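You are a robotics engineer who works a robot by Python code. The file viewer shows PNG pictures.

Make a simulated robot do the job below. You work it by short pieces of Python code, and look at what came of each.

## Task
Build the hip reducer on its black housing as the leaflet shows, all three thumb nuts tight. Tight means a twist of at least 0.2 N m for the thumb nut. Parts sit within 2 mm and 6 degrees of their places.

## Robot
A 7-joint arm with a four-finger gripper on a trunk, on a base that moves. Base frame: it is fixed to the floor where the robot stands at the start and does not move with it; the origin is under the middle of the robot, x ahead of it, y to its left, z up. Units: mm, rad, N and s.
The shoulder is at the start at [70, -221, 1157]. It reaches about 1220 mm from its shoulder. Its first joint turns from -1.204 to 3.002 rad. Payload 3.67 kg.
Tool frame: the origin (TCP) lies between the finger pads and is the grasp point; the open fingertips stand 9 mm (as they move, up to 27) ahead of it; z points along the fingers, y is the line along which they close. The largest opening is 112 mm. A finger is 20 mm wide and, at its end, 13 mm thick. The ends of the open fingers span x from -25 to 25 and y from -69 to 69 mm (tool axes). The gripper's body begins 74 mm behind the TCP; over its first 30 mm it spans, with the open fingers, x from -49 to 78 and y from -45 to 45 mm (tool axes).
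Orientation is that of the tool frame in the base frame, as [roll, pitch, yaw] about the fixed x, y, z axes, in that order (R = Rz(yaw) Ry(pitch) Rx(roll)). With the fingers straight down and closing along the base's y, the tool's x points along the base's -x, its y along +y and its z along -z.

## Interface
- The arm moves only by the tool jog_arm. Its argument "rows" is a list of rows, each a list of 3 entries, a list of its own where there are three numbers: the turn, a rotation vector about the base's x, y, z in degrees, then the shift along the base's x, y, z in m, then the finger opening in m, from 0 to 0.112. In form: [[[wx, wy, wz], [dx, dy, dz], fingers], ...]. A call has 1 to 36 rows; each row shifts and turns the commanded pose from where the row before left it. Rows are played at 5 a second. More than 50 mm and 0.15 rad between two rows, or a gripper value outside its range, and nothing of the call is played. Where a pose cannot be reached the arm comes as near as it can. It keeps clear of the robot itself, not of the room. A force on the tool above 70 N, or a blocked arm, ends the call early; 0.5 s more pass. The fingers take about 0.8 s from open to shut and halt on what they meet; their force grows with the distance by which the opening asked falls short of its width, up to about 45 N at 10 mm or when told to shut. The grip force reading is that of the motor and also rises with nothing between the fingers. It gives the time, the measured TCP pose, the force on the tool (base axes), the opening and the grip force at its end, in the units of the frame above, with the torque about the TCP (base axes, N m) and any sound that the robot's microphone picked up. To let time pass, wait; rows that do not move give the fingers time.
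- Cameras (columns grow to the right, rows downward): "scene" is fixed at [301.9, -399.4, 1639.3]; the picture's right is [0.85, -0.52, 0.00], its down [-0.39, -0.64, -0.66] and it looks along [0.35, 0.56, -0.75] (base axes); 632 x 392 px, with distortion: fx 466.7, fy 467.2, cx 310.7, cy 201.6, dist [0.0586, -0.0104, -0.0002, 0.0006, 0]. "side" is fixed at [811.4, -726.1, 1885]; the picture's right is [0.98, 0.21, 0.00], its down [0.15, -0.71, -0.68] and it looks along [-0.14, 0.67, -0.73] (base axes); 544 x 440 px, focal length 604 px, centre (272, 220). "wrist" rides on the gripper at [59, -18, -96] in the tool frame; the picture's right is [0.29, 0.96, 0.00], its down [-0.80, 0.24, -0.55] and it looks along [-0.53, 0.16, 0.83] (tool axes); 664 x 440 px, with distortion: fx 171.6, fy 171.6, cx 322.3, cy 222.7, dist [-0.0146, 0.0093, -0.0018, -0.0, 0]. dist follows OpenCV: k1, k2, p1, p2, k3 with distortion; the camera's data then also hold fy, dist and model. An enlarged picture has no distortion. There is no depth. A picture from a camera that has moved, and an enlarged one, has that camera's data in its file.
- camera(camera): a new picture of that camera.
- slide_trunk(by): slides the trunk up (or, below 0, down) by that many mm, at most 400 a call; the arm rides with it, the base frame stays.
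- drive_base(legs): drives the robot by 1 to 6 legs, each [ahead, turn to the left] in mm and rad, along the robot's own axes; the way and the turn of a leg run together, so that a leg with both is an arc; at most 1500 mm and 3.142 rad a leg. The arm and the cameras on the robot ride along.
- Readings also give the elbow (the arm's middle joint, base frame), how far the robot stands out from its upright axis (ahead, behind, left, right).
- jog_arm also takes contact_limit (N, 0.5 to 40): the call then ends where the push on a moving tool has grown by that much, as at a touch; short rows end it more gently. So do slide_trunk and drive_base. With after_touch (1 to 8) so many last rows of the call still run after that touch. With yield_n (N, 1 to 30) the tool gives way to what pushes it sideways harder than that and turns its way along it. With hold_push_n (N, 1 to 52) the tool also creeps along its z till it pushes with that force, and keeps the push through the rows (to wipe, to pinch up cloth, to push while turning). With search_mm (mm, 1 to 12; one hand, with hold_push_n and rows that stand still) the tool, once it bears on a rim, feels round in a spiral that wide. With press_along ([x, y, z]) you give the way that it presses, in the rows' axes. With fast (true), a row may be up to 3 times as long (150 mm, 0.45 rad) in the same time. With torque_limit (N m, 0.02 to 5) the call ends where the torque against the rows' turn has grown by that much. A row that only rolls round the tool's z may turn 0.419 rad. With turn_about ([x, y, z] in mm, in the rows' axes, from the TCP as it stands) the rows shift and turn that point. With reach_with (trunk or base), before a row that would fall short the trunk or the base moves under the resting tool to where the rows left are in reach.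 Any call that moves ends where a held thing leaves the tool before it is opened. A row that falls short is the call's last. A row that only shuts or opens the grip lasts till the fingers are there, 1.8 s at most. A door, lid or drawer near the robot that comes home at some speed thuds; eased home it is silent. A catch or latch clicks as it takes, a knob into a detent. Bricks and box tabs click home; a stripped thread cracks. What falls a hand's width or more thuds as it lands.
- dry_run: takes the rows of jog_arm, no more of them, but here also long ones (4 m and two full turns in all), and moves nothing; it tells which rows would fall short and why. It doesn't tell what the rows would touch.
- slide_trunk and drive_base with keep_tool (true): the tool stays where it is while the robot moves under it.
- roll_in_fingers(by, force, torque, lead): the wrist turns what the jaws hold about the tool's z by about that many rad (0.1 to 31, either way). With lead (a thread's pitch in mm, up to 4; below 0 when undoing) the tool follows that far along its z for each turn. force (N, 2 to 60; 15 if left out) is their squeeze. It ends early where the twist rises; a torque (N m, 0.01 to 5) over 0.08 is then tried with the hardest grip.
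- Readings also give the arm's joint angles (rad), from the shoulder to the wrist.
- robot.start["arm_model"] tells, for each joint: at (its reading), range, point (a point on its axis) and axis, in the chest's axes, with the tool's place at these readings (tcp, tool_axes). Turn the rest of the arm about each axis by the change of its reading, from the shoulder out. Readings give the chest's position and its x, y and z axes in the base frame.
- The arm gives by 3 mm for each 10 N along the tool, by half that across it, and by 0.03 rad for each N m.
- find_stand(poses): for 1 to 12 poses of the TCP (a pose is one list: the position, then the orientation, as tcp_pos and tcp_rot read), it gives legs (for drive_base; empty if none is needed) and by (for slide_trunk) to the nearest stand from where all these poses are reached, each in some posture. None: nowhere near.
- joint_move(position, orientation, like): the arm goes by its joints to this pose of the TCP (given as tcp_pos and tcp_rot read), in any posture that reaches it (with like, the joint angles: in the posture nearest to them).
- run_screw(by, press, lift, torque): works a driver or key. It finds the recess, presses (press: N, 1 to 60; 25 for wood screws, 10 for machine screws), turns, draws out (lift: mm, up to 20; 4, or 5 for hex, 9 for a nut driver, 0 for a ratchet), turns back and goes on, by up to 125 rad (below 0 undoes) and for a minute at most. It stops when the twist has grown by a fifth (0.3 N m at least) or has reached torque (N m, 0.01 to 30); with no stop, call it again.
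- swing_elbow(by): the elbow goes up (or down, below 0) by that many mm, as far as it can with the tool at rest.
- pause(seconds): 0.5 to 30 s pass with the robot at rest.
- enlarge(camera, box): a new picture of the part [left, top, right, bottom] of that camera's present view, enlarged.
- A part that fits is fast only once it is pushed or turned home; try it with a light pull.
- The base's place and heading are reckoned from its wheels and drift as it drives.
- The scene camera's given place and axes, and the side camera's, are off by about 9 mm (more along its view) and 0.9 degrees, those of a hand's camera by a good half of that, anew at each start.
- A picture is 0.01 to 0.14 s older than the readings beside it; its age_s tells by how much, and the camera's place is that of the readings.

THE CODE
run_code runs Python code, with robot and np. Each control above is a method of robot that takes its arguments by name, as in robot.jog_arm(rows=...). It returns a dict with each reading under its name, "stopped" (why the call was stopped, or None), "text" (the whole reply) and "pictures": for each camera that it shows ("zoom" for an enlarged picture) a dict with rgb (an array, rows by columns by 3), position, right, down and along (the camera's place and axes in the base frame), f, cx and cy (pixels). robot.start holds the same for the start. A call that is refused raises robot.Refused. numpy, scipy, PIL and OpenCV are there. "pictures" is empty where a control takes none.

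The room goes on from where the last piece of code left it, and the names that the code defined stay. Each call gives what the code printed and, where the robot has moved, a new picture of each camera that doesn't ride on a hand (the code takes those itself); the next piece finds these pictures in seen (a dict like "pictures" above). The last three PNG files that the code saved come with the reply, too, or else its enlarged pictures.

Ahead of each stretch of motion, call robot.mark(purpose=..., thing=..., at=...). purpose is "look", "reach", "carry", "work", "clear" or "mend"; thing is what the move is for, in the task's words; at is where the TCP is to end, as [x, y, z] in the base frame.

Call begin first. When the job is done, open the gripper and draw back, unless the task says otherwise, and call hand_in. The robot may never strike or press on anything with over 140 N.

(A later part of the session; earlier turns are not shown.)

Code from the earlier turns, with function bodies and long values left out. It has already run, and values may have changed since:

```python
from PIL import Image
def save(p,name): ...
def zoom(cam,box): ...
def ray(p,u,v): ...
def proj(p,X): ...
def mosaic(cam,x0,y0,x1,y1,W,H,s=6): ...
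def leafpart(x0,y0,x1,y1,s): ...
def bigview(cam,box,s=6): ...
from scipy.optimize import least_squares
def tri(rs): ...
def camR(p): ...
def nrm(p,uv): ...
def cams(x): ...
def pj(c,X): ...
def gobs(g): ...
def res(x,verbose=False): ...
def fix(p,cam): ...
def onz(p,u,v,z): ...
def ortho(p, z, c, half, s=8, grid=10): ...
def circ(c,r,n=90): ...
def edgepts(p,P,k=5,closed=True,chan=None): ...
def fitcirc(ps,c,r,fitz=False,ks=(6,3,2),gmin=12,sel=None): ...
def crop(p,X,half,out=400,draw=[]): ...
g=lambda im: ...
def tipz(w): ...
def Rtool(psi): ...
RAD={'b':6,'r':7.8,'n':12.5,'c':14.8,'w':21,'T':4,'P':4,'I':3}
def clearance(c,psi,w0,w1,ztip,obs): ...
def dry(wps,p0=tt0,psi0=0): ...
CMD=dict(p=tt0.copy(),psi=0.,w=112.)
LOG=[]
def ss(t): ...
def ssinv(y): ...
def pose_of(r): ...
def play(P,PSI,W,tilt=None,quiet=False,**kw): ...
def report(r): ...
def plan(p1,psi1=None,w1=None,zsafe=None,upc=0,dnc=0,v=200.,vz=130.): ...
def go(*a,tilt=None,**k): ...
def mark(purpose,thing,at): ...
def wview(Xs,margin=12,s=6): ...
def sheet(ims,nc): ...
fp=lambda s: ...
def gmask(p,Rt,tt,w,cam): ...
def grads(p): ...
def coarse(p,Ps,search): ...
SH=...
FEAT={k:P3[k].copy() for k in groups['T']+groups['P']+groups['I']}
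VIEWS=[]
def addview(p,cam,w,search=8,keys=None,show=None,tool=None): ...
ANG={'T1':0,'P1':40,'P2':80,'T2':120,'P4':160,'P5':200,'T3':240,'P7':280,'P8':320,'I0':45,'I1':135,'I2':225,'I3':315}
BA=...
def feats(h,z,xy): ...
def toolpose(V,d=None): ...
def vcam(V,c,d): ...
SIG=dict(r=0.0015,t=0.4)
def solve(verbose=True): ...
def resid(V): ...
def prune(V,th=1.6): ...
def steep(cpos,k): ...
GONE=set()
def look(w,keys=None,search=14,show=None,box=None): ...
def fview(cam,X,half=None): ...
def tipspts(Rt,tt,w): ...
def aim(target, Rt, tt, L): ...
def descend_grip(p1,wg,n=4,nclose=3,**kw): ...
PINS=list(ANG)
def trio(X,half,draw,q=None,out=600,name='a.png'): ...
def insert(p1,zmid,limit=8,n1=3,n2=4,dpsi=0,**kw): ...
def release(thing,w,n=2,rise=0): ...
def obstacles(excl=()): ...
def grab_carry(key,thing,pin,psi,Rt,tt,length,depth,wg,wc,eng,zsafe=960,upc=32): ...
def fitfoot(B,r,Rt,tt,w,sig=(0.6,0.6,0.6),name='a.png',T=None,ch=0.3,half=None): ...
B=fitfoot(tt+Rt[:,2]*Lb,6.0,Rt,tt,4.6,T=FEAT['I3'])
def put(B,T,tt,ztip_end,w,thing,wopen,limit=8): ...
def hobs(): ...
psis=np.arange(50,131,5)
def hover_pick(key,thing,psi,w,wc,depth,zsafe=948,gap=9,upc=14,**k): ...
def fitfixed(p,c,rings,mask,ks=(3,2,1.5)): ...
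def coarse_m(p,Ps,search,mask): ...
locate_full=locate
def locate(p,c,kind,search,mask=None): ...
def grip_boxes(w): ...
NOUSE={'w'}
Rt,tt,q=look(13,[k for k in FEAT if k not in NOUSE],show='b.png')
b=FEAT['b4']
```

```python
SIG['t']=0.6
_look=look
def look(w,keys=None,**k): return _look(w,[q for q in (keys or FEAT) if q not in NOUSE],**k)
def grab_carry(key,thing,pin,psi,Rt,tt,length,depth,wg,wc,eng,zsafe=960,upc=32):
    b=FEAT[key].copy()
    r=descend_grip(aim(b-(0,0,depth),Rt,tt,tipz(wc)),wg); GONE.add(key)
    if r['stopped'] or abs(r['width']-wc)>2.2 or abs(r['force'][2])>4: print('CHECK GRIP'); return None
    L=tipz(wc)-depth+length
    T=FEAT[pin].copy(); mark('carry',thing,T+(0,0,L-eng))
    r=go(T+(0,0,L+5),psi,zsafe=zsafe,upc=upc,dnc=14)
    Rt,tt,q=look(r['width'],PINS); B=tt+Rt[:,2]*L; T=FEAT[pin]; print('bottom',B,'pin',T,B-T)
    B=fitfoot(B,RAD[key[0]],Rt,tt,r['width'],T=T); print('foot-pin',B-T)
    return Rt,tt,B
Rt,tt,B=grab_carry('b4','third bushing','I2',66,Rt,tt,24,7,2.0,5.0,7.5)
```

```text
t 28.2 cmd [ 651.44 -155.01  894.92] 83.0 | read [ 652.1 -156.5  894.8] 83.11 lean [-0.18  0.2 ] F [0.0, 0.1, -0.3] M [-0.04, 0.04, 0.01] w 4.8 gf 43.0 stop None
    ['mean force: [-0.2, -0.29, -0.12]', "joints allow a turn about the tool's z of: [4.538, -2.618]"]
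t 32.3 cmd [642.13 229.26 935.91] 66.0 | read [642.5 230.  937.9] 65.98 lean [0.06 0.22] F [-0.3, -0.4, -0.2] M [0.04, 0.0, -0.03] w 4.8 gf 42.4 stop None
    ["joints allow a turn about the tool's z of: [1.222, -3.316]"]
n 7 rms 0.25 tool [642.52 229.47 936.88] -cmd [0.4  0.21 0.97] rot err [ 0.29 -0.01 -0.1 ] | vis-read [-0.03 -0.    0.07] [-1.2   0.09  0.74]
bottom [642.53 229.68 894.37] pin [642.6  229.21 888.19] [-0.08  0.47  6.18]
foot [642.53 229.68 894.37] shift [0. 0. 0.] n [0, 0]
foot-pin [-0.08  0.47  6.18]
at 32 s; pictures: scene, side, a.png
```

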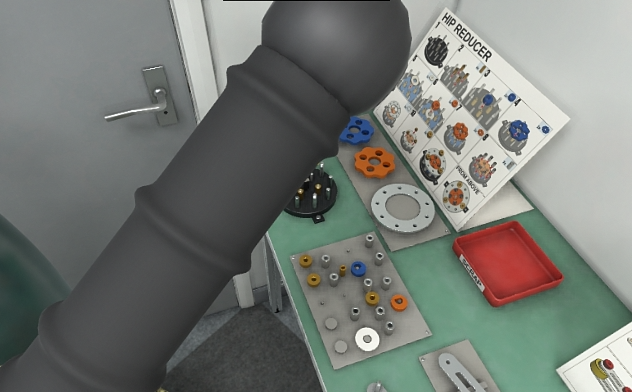

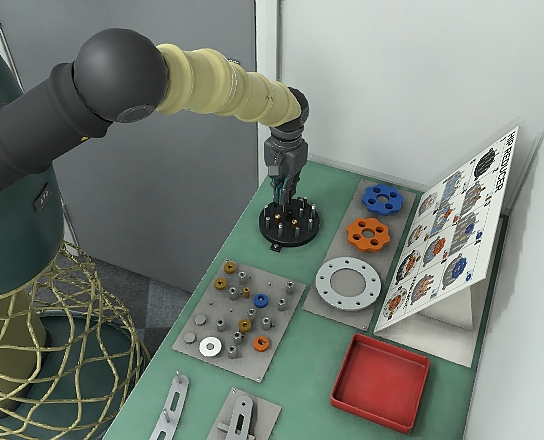

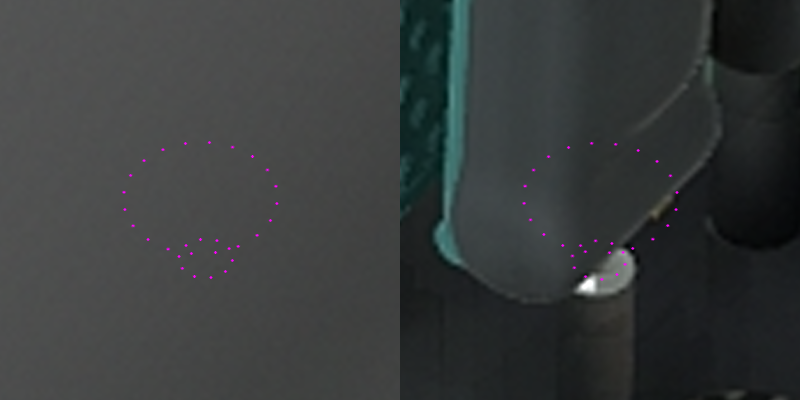

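```python
ok=put(B,FEAT['I2'],tt,FEAT['P1'][2]+1.4,4.8,'third bushing',12.5); GONE.add('I2')
if ok:
    Rt,tt,q=hover_pick('b2','fourth bushing',109.5,12.5,5,7,gap=9)
    b=FEAT['b2']
    Image.fromarray(np.hstack([crop(fview('side',FEAT['I2']),FEAT['I2'],30,500,[circ(FEAT['I2'],6,20)]),crop(fview('scene',b),b,40,500,[tipspts(Rt,tt,12.5),circ(b,6,16)]),crop(q,b,50,500,[tipspts(Rt,tt,12.5),circ(b,6,16),circ(FEAT['r4'],7.8,16)])])).save('a.png')
    print([round(clearance(b,s,4,12,870.4,obstacles(['b2']))[0],1) for s in(107,108,109,110,111)])
```

```text
t 33.6 cmd [642.2  228.79 922.13] 66.0 | read [641.9 229.1 923.5] 65.98 lean [0.06 0.22] F [0.1, 0.6, -0.6] M [-0.01, 0.0, 0.0] w 4.8 gf 42.4 stop None
    ["joints allow a turn about the tool's z of: [1.222, -3.316]"]
t 34.4 cmd [642.2  228.79 922.13] 66.0 | read [641.9 228.7 922.2] 65.98 lean [-0.09  0.17] F [-2.0, 2.0, -0.5] M [0.05, 0.11, -0.01] w 12.5 gf 0.0 stop None
    ['mean force: [-1.27, 0.99, -0.42]', "joints allow a turn about the tool's z of: [1.222, -3.316]"]
t 37.4 cmd [612.11 -15.76 911.61] 109.5 | read [614.5 -14.8 918.3] 109.64 lean [0.42 0.45] F [1.9, 2.3, 17.3] M [0.07, -0.14, -0.03] w 13.2 gf 0.1 stop None
    ["joints allow a turn about the tool's z of: [3.665, -2.443]"]
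n 9 rms 0.26 tool [613.36 -15.48 918.19] -cmd [1.25 0.28 6.58] rot err [ 0.45 -0.37  0.08] | vis-read [-0.   -0.04  0.  ] [0.3  0.32 0.1 ]
tip-b [ 1.49  0.54 15.59]
[np.float64(1.8), np.float64(2.0), np.float64(2.2), np.float64(1.9), np.float64(1.7)]
at 37 s; pictures: scene, side, a.png
```

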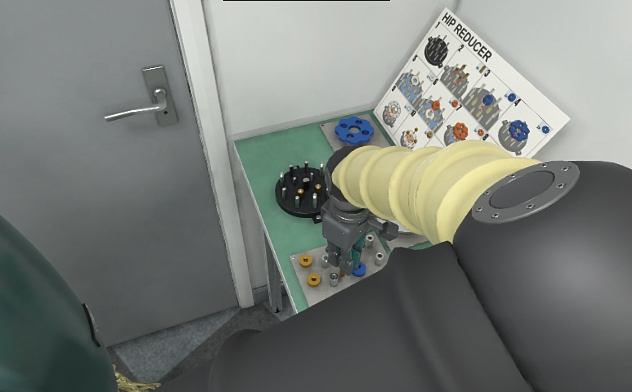

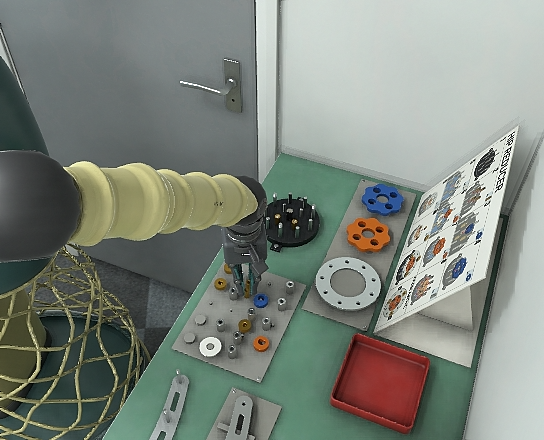

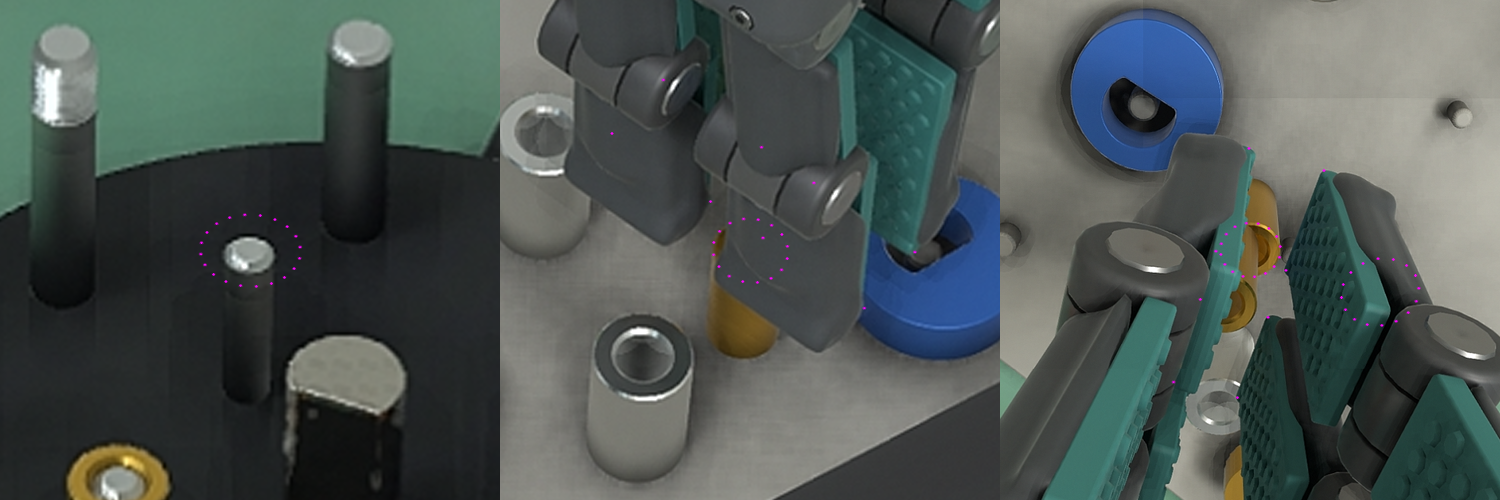

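```python
X=tt+Rt@np.array([0,-3,28])
Image.fromarray(np.hstack([crop(q,X,22,600,[circ(FEAT['b2'],6,16)]),crop(fview('side',X),X,30,600,[circ(FEAT['b2']-(0,0,24),6,16),circ(FEAT['b2'],6,16)]),crop(fview('scene',X),X,30,600,[circ(FEAT['b2']-(0,0,24),6,16),circ(FEAT['b2'],6,16)])])).save('a.png')
```

```text
at 37 s; pictures: a.png
```

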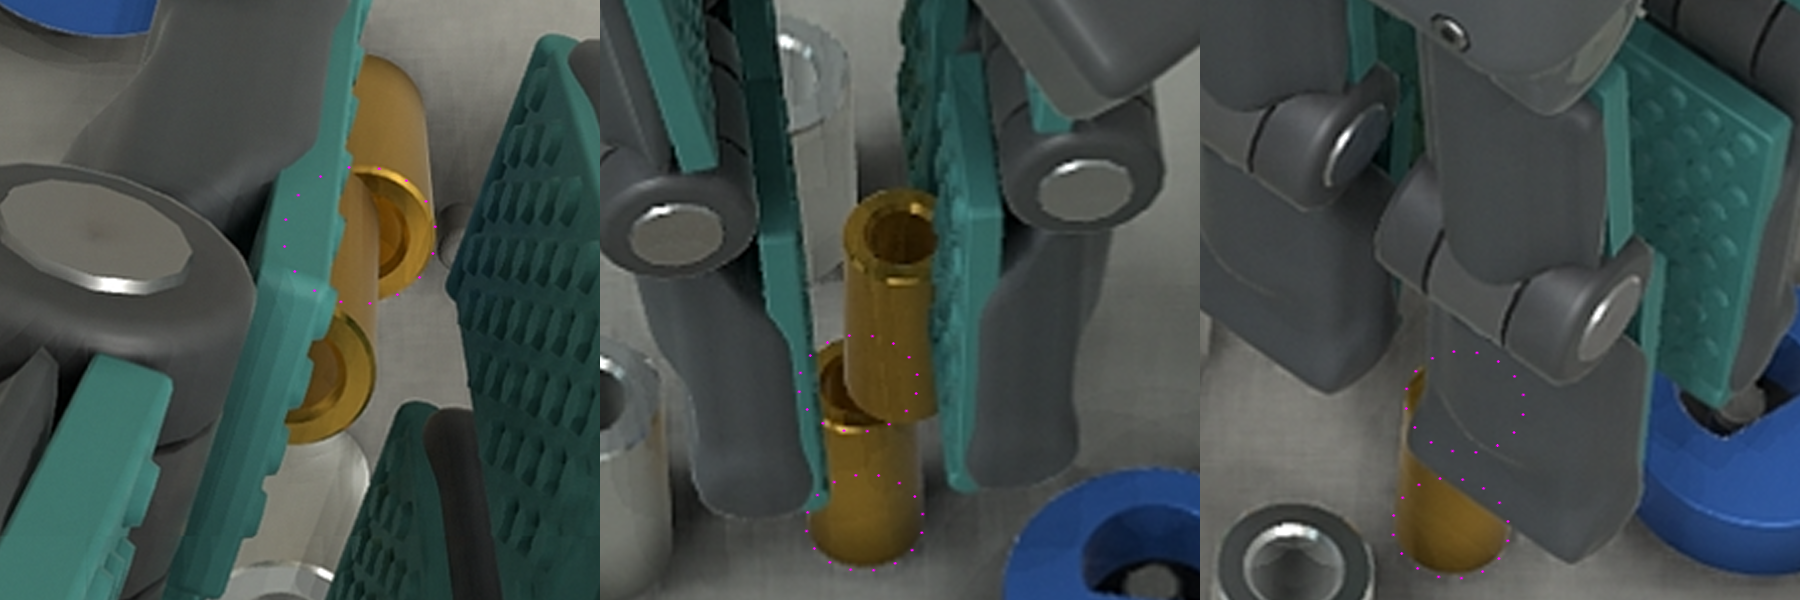

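```python
T=FEAT['I2'].copy(); Lb=41.3
mark('mend','third bushing',T+(0,0,Lb-7))
P,S,W=plan(T+(0,0,Lb+5),65,2.0,zsafe=960,upc=36,dnc=14,vz=90)
W=np.array([12.5,12.5,8,4]+[2.0]*(len(P)-4))
r=play(P,S,W)
Rt,tt,q=look(r['width'],PINS); B=tt+Rt[:,2]*Lb; T=FEAT['I2']; print('bottom',B,'pin',T,B-T)
Image.fromarray(np.hstack([crop(q,B,22,500,[circ(B,6,16)]),crop(fview('side',B),B,22,500,[circ(B,6,16)]),crop(fview('side',FEAT['b2']),FEAT['b2'],30,500,[circ(FEAT['b2'],6,16)])])).save('a.png')
print([round(clearance(T,s,4,20,898.5,hobs())[0],1) for s in range(59,72,2)])
```

```text
t 40.5 cmd [642.57 229.19 934.51] 65.0 | read [643.5 227.5 933.2] 65.18 lean [ 0.01 -0.07] F [1.0, 0.5, -0.3] M [0.01, 0.0, 0.01] w 4.1 gf 42.2 stop None
    ["joints allow a turn about the tool's z of: [1.047, -3.316]"]
n 7 rms 0.25 tool [643.07 228.   933.13] -cmd [ 0.5  -1.2  -1.38] rot err [-0.1  -0.02  0.14] | vis-read [ 0.01  0.05 -0.04] [-0.05  0.11 -0.87]
bottom [643.08 227.93 891.83] pin [642.56 229.17 888.31] [ 0.52 -1.25  3.53]
[np.float64(1.2), np.float64(1.7), np.float64(2.3), np.float64(3.0), np.float64(2.3), np.float64(1.7), np.float64(1.2)]
at 40 s; pictures: scene, side, a.png
```

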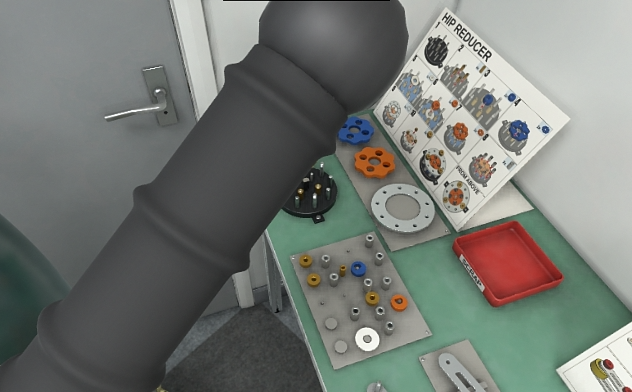

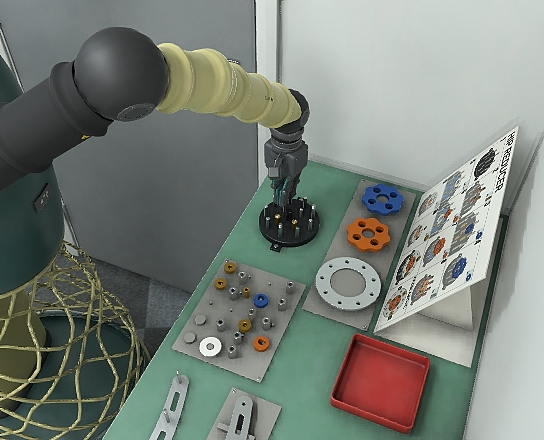

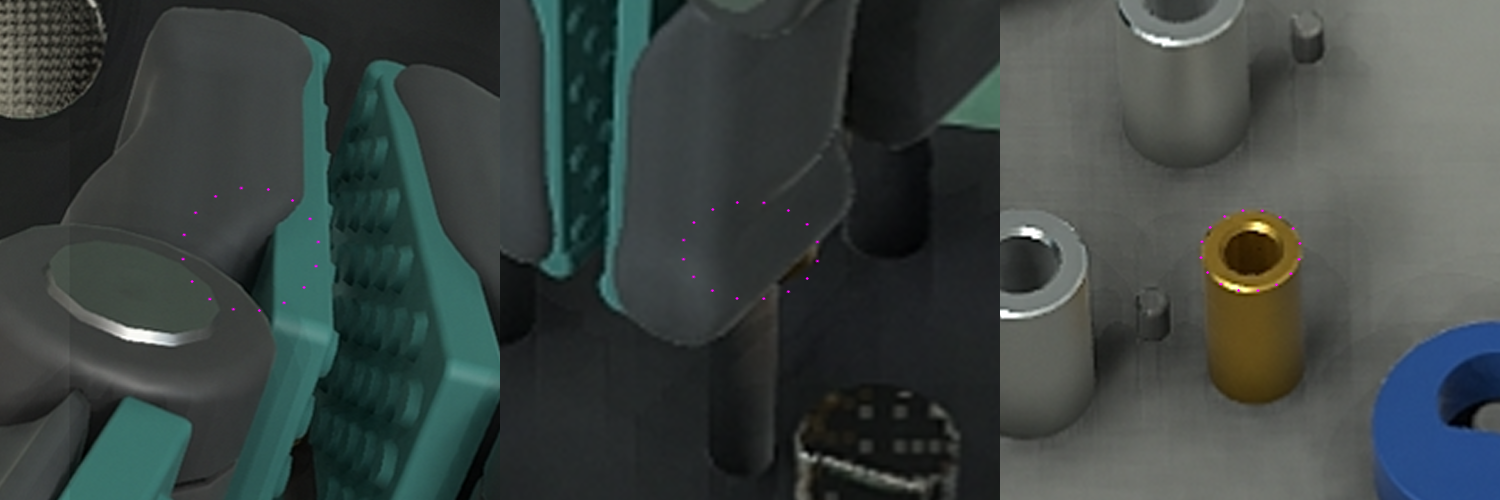

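```python
def put(B,T,tt,ztip_end,w,thing,wopen,limit=8,nopen=3):
    dz=ztip_end-(tt[2]-tipz(w)); p1=CMD['p']+np.array([T[0]-B[0],T[1]-B[1],dz])
    r=insert(p1,CMD['p'][2]-max(1.0,B[2]-T[2]-0.8),limit,n1=2,n2=max(2,int(abs(dz)/3.5)))
    F=np.array(r['force'])
    if r['stopped'] or abs(F[2])>4.5: print('CHECK INSERT'); return False
    release(thing,wopen,nopen); return True
ok=put(B,FEAT['I2'],tt,FEAT['P1'][2]+0.7,4.1,'third bushing',20)
Rt,tt,q=look(LOG[-1][1]['width'],PINS); T=FEAT['I2']; print('tipz',tt[2]-tipz(20))
Image.fromarray(np.hstack([crop(q,T+(0,0,8),22,600,[circ(T,6,16)]),crop(fview('side',T),T,30,600,[circ(T,6,16),circ(T-(0,0,24),6,16)])])).save('a.png')
```

```text
t 42.2 cmd [642.05 230.44 923.8 ] 65.0 | read [643.4 229.4 928.9] 65.24 lean [ 0.01 -0.19] F [-1.4, -2.1, 2.7] M [-0.08, 0.04, 0.0] w 4.1 gf 42.2 stop stopped in row 5: the force on the tool changed by as much as was asked; the commanded pose now lies on the row's line, as far along as the tool got
    ["joints allow a turn about the tool's z of: [1.047, -3.316]", "stopped in row 5: the force on the tool changed by as much as was asked; the commanded pose now lies on the row's line, as far along as the tool got"]
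CHECK INSERT
n 7 rms 0.21 tool [642.85 230.28 927.7 ] -cmd [ 0.8  -0.16  3.9 ] rot err [-0.19  0.02  0.21] | vis-read [-0.    0.03 -0.13] [0.01 0.01 0.6 ]
tipz 901.0179164964985
at 42 s; pictures: scene, side, a.png
```

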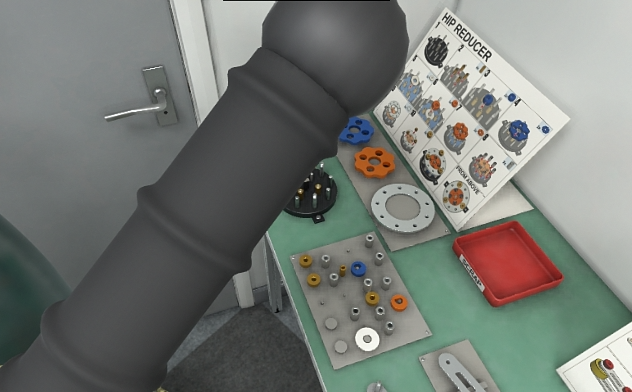

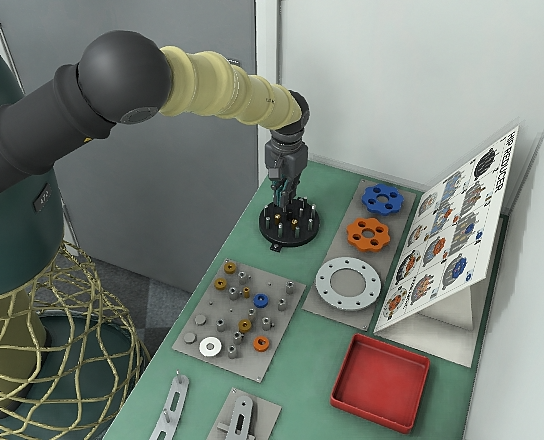

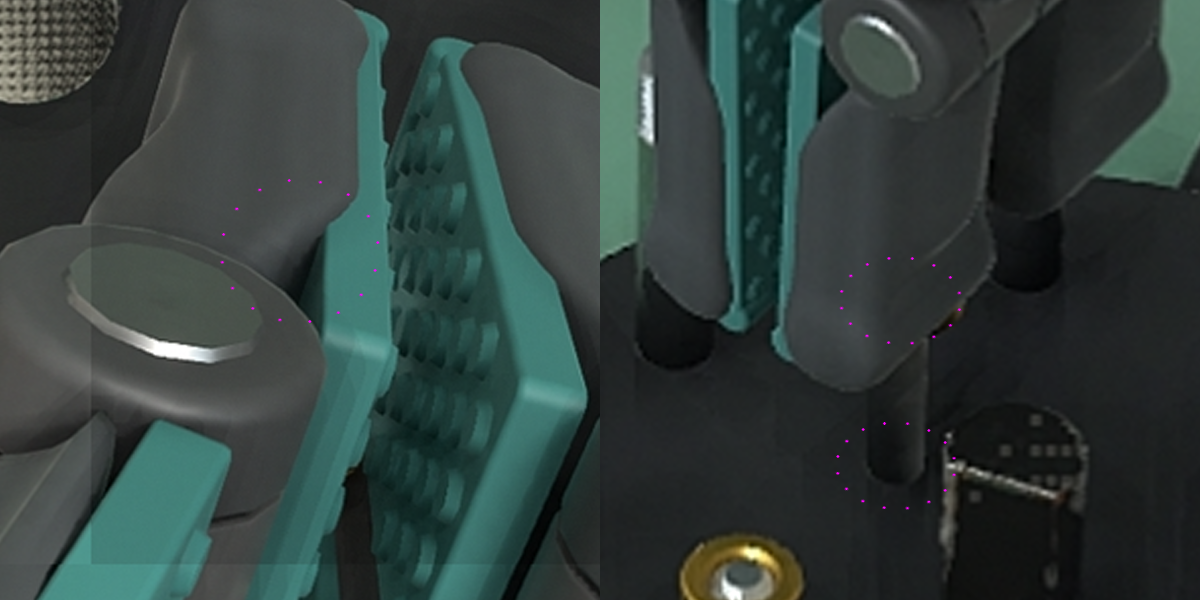

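```python
CMD['p'][2]=tt[2]
B=tt+Rt[:,2]*Lb; print(B-FEAT['I2'])
p0=CMD['p'].copy(); d=np.array([-0.5,-1.3,0])
r=play([p0+d,p0+d+(0,0,-1.6),p0+d+(0,0,-3.3),p0+d+(0,0,-5.0)],[65]*4,[2]*4,contact_limit=10)
Rt,tt,q=look(4.1,PINS); B=tt+Rt[:,2]*Lb; print(B-FEAT['I2'],'tipz',tt[2]-tipz(4.1),FEAT['P1'][2])
```

```text
[ 0.29  0.96 -1.85]
t 43.4 cmd [641.55 229.14 922.7 ] 65.0 | read [642.4 229.6 921.7] 65.12 lean [ 0.16 -0.14] F [2.6, -1.3, -2.4] M [-0.04, -0.1, -0.01] w 3.5 gf 41.7 stop None
    ["joints allow a turn about the tool's z of: [1.047, -3.316]"]
n 7 rms 0.16 tool [642.1  229.45 922.34] -cmd [ 0.55  0.31 -0.36] rot err [-0.08 -0.05  0.19] | vis-read [-0.01  0.03 -0.01] [0.59 0.51 0.21]
[-0.34  0.29 -7.21] tipz 896.9366209166851 896.2566548796569
at 43 s; pictures: scene, side, 323_zoom.png, 324_zoom.png, 325_zoom.png
```

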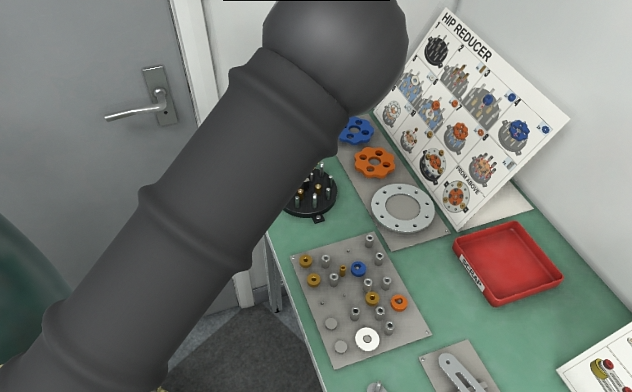

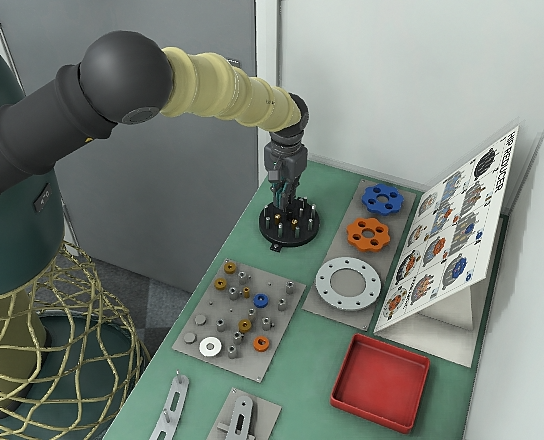

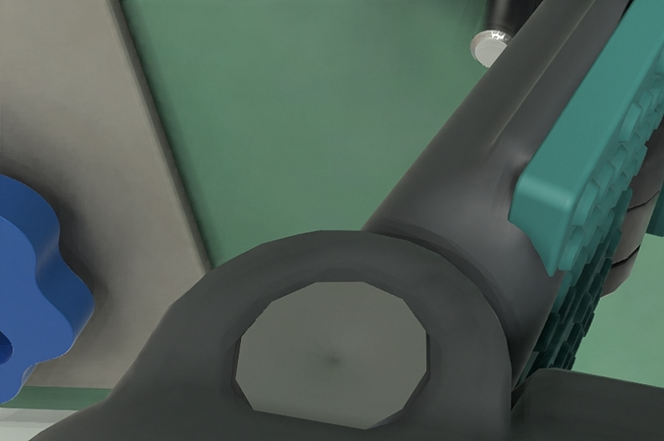

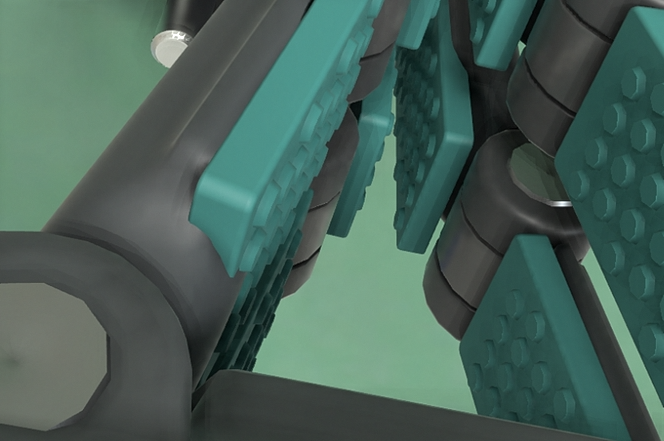

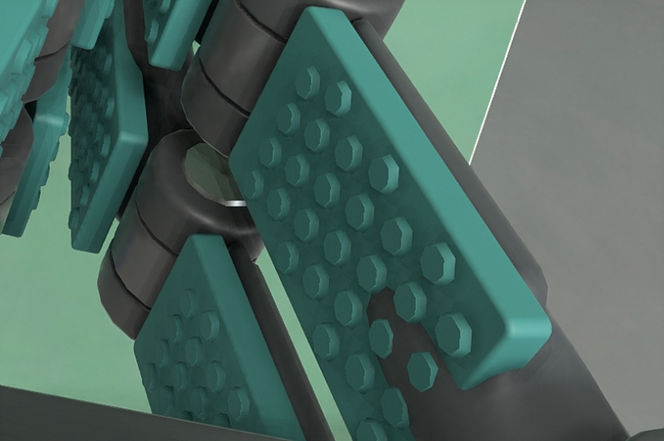

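```python
def release(thing,w,n=3,comp=True):
    w0=LOG[-1][1]['width']; W=np.linspace(max(CMD['w'],w0),w,n+1)[1:]
    P=[CMD['p']+(0,0,max(0,0.7*(tipz(v)-tipz(w0))) if comp else 0) for v in W]
    mark('clear',thing,P[-1]); return play(P,[CMD['psi']]*n,W)
def checkpic(T,r,half=26):
    q=fix(bigview('wrist',[290,165,400,238]),'wrist')
    Image.fromarray(np.hstack([crop(q,T+(0,0,6),half*0.85,500,[circ(T,r,16)]),crop(fview('side',T),T,half*1.2,500,[circ(T,r,16)]),crop(fview('scene',T),T,half*1.2,500,[circ(T,r,16)])])).save('a.png')
r=release('third bushing',20); checkpic(FEAT['I2'],6)
```

```text
t 44.5 cmd [641.55 229.14 923.65] 65.0 | read [642.6 230.9 924. ] 65.18 lean [0.11 0.01] F [2.2, -2.5, -0.6] M [-0.08, -0.1, -0.01] w 20.0 gf 0.0 stop None
    ["joints allow a turn about the tool's z of: [1.047, -3.316]"]
at 44 s; pictures: scene, side, a.png
```

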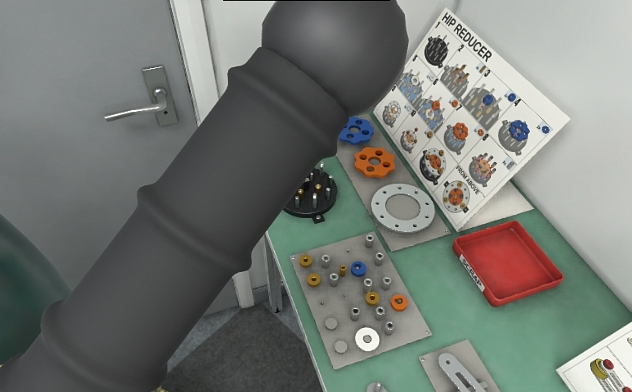

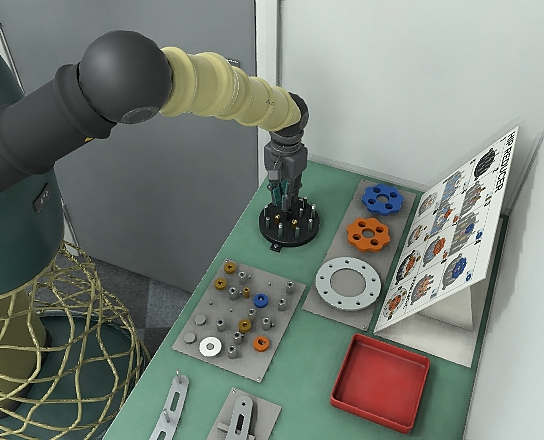

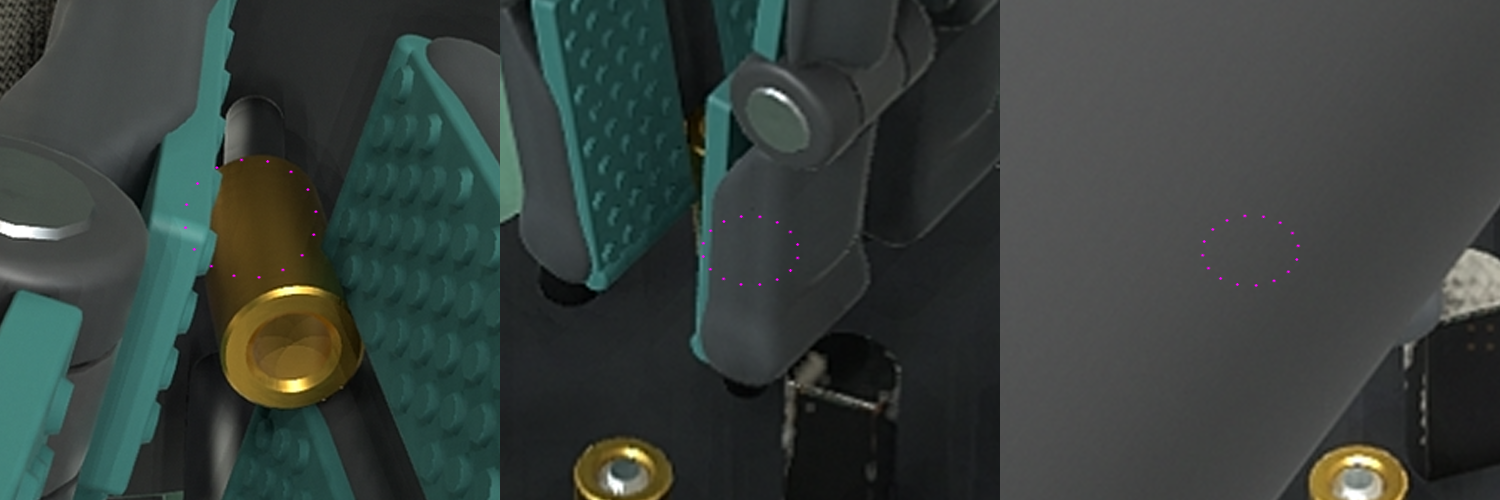

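```python
Rt,tt,q=look(20,PINS); T=FEAT['I2']
X=T+(0,0,8)
im=crop(q,X,20,1000,[circ(T,3,16),circ(T-(0,0,24),3,16),tipspts(Rt,tt,20)]); Image.fromarray(im).save('a.png')
uv=proj(q,X); zc=(X-q['position'])@q['along']; k=1000/(2*20*q['f']/zc); print(uv,k)
print('pin in tool',Rt.T@(T-tt))
```

```text
n 7 rms 0.34 tool [642.14 229.39 923.54] -cmd [ 0.59  0.25 -0.11] rot err [-0.1  -0.13  0.17] | vis-read [-0.04  0.01 -0.07] [ 0.37 -0.57 -0.61]
[744.27 823.13] 3.653874810395953
pin in tool [ 0.08 -0.25 35.21]
at 44 s; pictures: a.png
```

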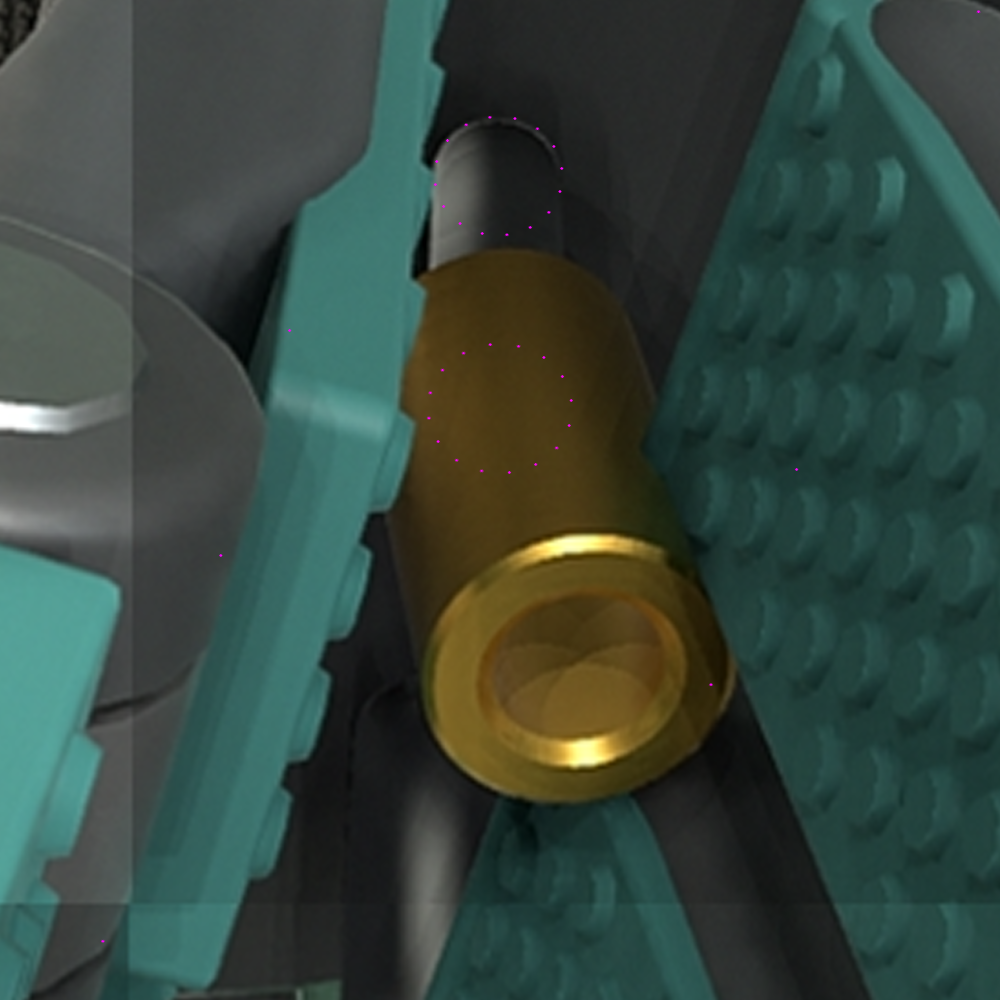

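```python
def px(u,v): return uv+(np.array([u,v])-500)/k
for z in (902,904,906,908):
    c=onz(q,*px(580,668),z); a=onz(q,*px(425,690),z); b=onz(q,*px(737,660),z); print(z,'top in tool',Rt.T@(c-tt),'dia',np.linalg.norm(a-b).round(2))
for z in (880,882,884,886):
    c=onz(q,*px(515,249),z); print(z,'foot edge',Rt.T@(c-tt))
```

```text
902 top in tool [-3.23  4.02 21.53] dia 12.36
904 top in tool [-2.1   3.61 19.53] dia 12.16
906 top in tool [-0.97  3.2  17.53] dia 11.97
908 top in tool [ 0.16  2.78 15.53] dia 11.78
880 foot edge [ 3.56 -0.58 43.54]
882 foot edge [ 4.43 -0.87 41.55]
884 foot edge [ 5.3  -1.16 39.55]
886 foot edge [ 6.17 -1.45 37.55]
at 44 s; pictures: none, as the robot has not moved
```

```python
t3=Rt.T@(FEAT['T3']-tt); print('T3 in tool',t3)
dpsi=np.degrees(np.arctan2(t3[0],t3[1])); print(dpsi)
W=[24,28,32]
r=play([CMD['p']]*3,[CMD['psi']+dpsi*f for f in(.5,1,1)],W); checkpic(FEAT['I2'],6)
```

```text
T3 in tool [-0.   27.6  16.99]
-0.0009104405251050274
t 45.2 cmd [641.55 229.14 923.65] 65.0 | read [641.8 230.4 923.8] 65.18 lean [0.11 0.01] F [0.0, 0.1, -0.2] M [-0.01, -0.04, -0.02] w 31.9 gf 0.0 stop None
    ['mean force: [1.88, -1.1, -0.18]', "joints allow a turn about the tool's z of: [1.047, -3.316]"]
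at 45 s; pictures: scene, side, a.png
```

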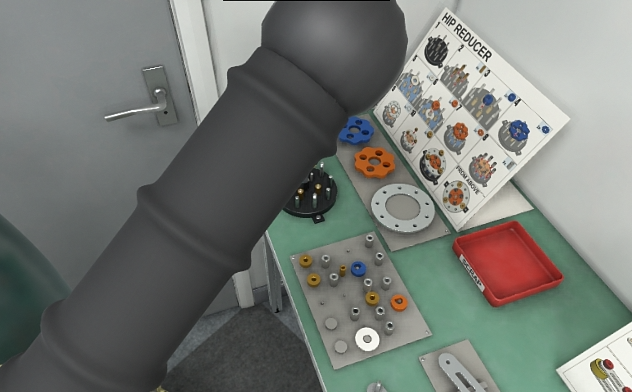

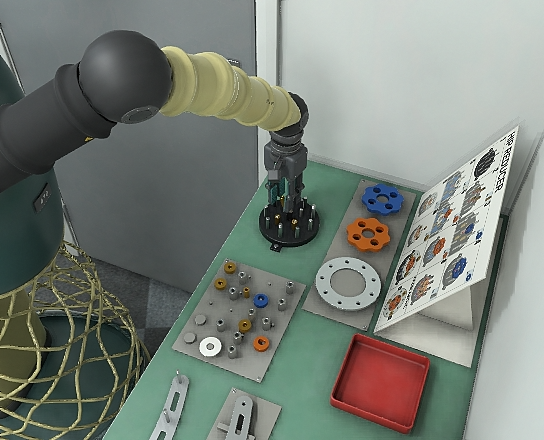

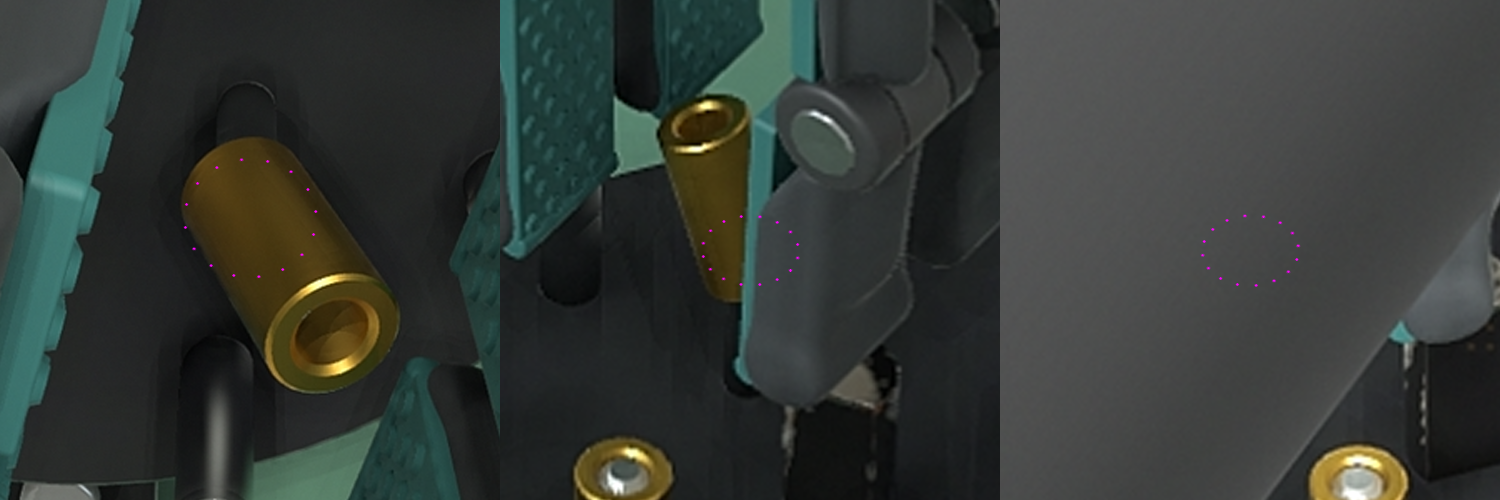

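```python
mark('mend','third bushing',CMD['p'])
W=[24,18,14,11,8.5,8.5]
r=play([CMD['p']]*6,[CMD['psi']]*6,W); checkpic(FEAT['I2'],6)
```

```text
t 47.5 cmd [641.55 229.14 923.65] 65.0 | read [641.1 230.4 924.5] 65.18 lean [0.11 0.01] F [-0.2, -0.1, 0.0] M [0.01, 0.02, -0.01] w 8.0 gf 0.0 stop None
    ['mean force: [0.21, -0.06, 0.03]', "joints allow a turn about the tool's z of: [1.047, -3.316]"]
at 48 s; pictures: scene, side, a.png
```

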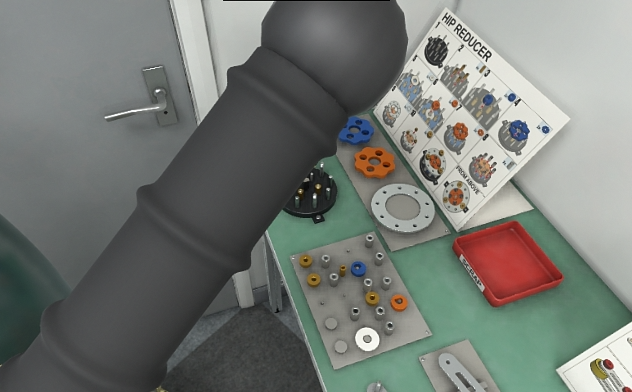

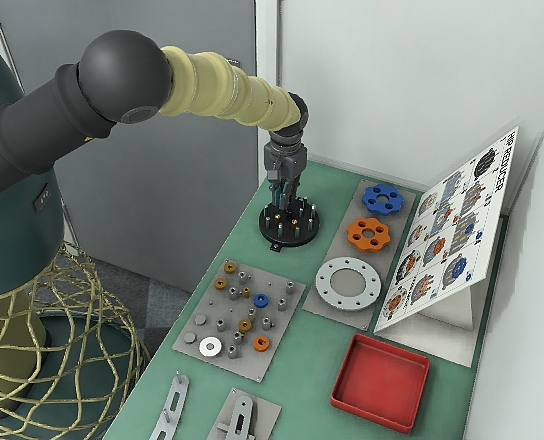

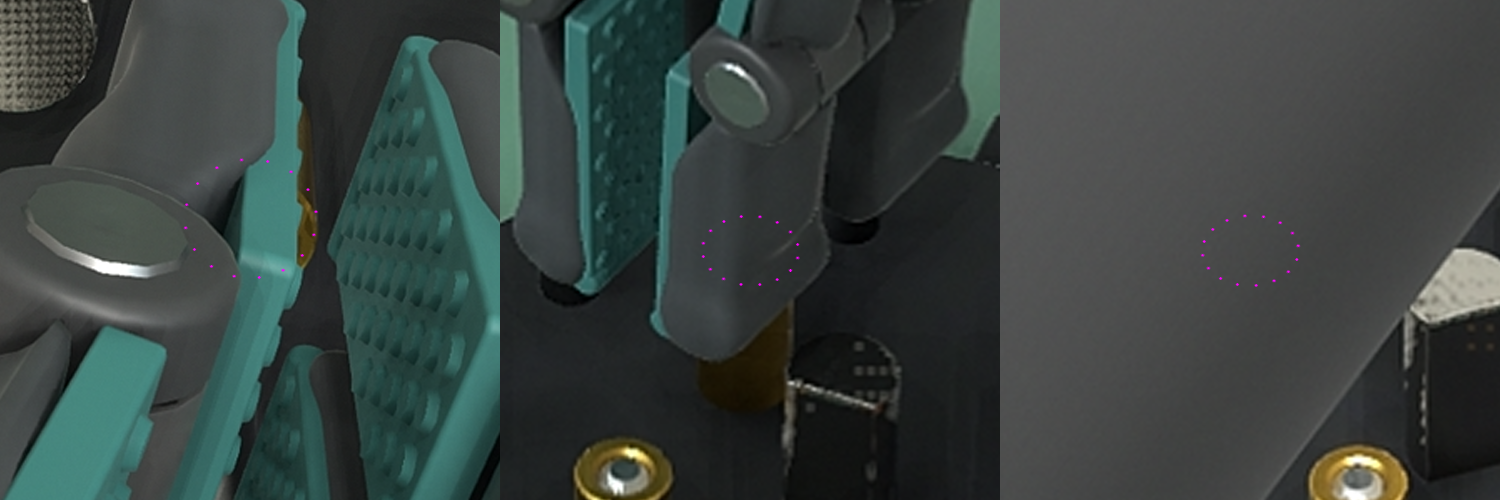

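```python
def clear_off(c,psi,xo,w0,w1,ztip,obs):
    return clearance(np.asarray(c)[:3]-Rtool(psi)[:,0]*xo,psi,w0,w1,ztip,obs)
psis=np.arange(-30,211,10); print('      ',psis)
for xo in(15,-15):
    print('b2',xo,np.array([clear_off(FEAT['b2'],s,xo,0,19,870.4,obstacles(['b2']))[0] for s in psis]).round().astype(int))
    print('I1',xo,np.array([clear_off(FEAT['I1'],s,xo,0,16,898.5,hobs())[0] for s in psis]).round().astype(int))
```

```text
[-30 -20 -10   0  10  20  30  40  50  60  70  80  90 100 110 120 130 140 150 160 170 180 190 200 210]
b2 15 [ 0  4  6  6  7  8  8  7  6  2 -2 -7 -8 -8 -8 -8 -8 -8 -8 -8 -8 -8 -8 -8 -8]
I1 15 [-4 -4 -4 -4 -4 -4 -4 -4 -3  1  1  2  3  3  2  1  3  6  9 12 13 14 14 13 11]
b2 -15 [-8 -8 -8 -8 -8 -8 -8 -8 -8 -8 -5 -4 -4 -3 -3 -3 -4 -3  0  4  6  6  7  8  8]
I1 -15 [ 9 12 13 14 14 13 11  8  5  2  1  2  3  3  2  1  0 -4 -4 -4 -4 -4 -4 -4 -4]
at 48 s; pictures: none, as the robot has not moved
```

```python
def hover_pick(key,thing,psi,w,wc,depth,xo=0,zsafe=948,gap=9,upc=14,**k):
    b=FEAT[key]-Rtool(psi)[:,0]*xo; mark('reach',thing,b+(0,0,tipz(wc)-depth))
    r=go(b+(0,0,gap+tipz(wc)),psi,w,zsafe=zsafe,upc=upc,dnc=12,**k)
    Rt,tt,q=look(r['width']); print('tip-b',tt+Rt@np.array([xo,0,tipz(wc)])-FEAT[key]); return Rt,tt,q
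Rt,tt,q=hover_pick('b2','fourth bushing',45,19,12,7,xo=15)
b=FEAT['b2'].copy()
if abs(LOG[-1][1]['force'][2])<3:
    r=descend_grip(aim(b-(0,0,7),Rt,tt,(15,0,tipz(12))),8.0); GONE.add('b2')
    Rt,tt,q=look(r['width']); print('b in tool',Rt.T@(b-tt))
    Image.fromarray(np.hstack([crop(q,b,28,600,[tipspts(Rt,tt,r['width']),circ(b,6,16)]),crop(fview('side',b),b,35,600,[circ(b-(0,0,24),6,16)]),crop(fview('side',FEAT['I2']),FEAT['I2'],35,600,[circ(FEAT['I2'],6,16)])])).save('a.png')
```

```text
t 50.3 cmd [622.63  -5.23 912.35] 45.0 | read [621.6  -3.1 910.8] 45.01 lean [0.02 0.06] F [0.0, -0.1, -0.4] M [0.01, -0.03, -0.02] w 17.7 gf 0.1 stop None
    ["joints allow a turn about the tool's z of: [2.269, -3.665]"]
n 10 rms 0.48 tool [621.74  -3.09 911.2 ] -cmd [-0.9   2.15 -1.15] rot err [-0.    0.02  0.06] | vis-read [ 0.04 -0.11  0.04] [ 0.73  0.25 -0.39]
tip-b [-0.85  2.16  7.81]
t 52.2 cmd [623.48  -7.39 897.54] 45.0 | read [624.1  -8.8 896.9] 45.01 lean [-0.06  0.15] F [0.2, -0.3, -0.3] M [0.0, -0.01, -0.01] w 12.1 gf 17.0 stop None
    ['mean force: [-0.03, -0.12, -0.01]', "joints allow a turn about the tool's z of: [2.269, -3.491]"]
n 8 rms 0.55 tool [623.36  -7.9  896.71] -cmd [-0.12 -0.51 -0.83] rot err [0.11 0.05 0.05] | vis-read [ 0.07 -0.04 -0.03] [0.34 1.08 0.03]
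b in tool [13.69  2.39 19.5 ]
at 52 s; pictures: scene, side, a.png
```

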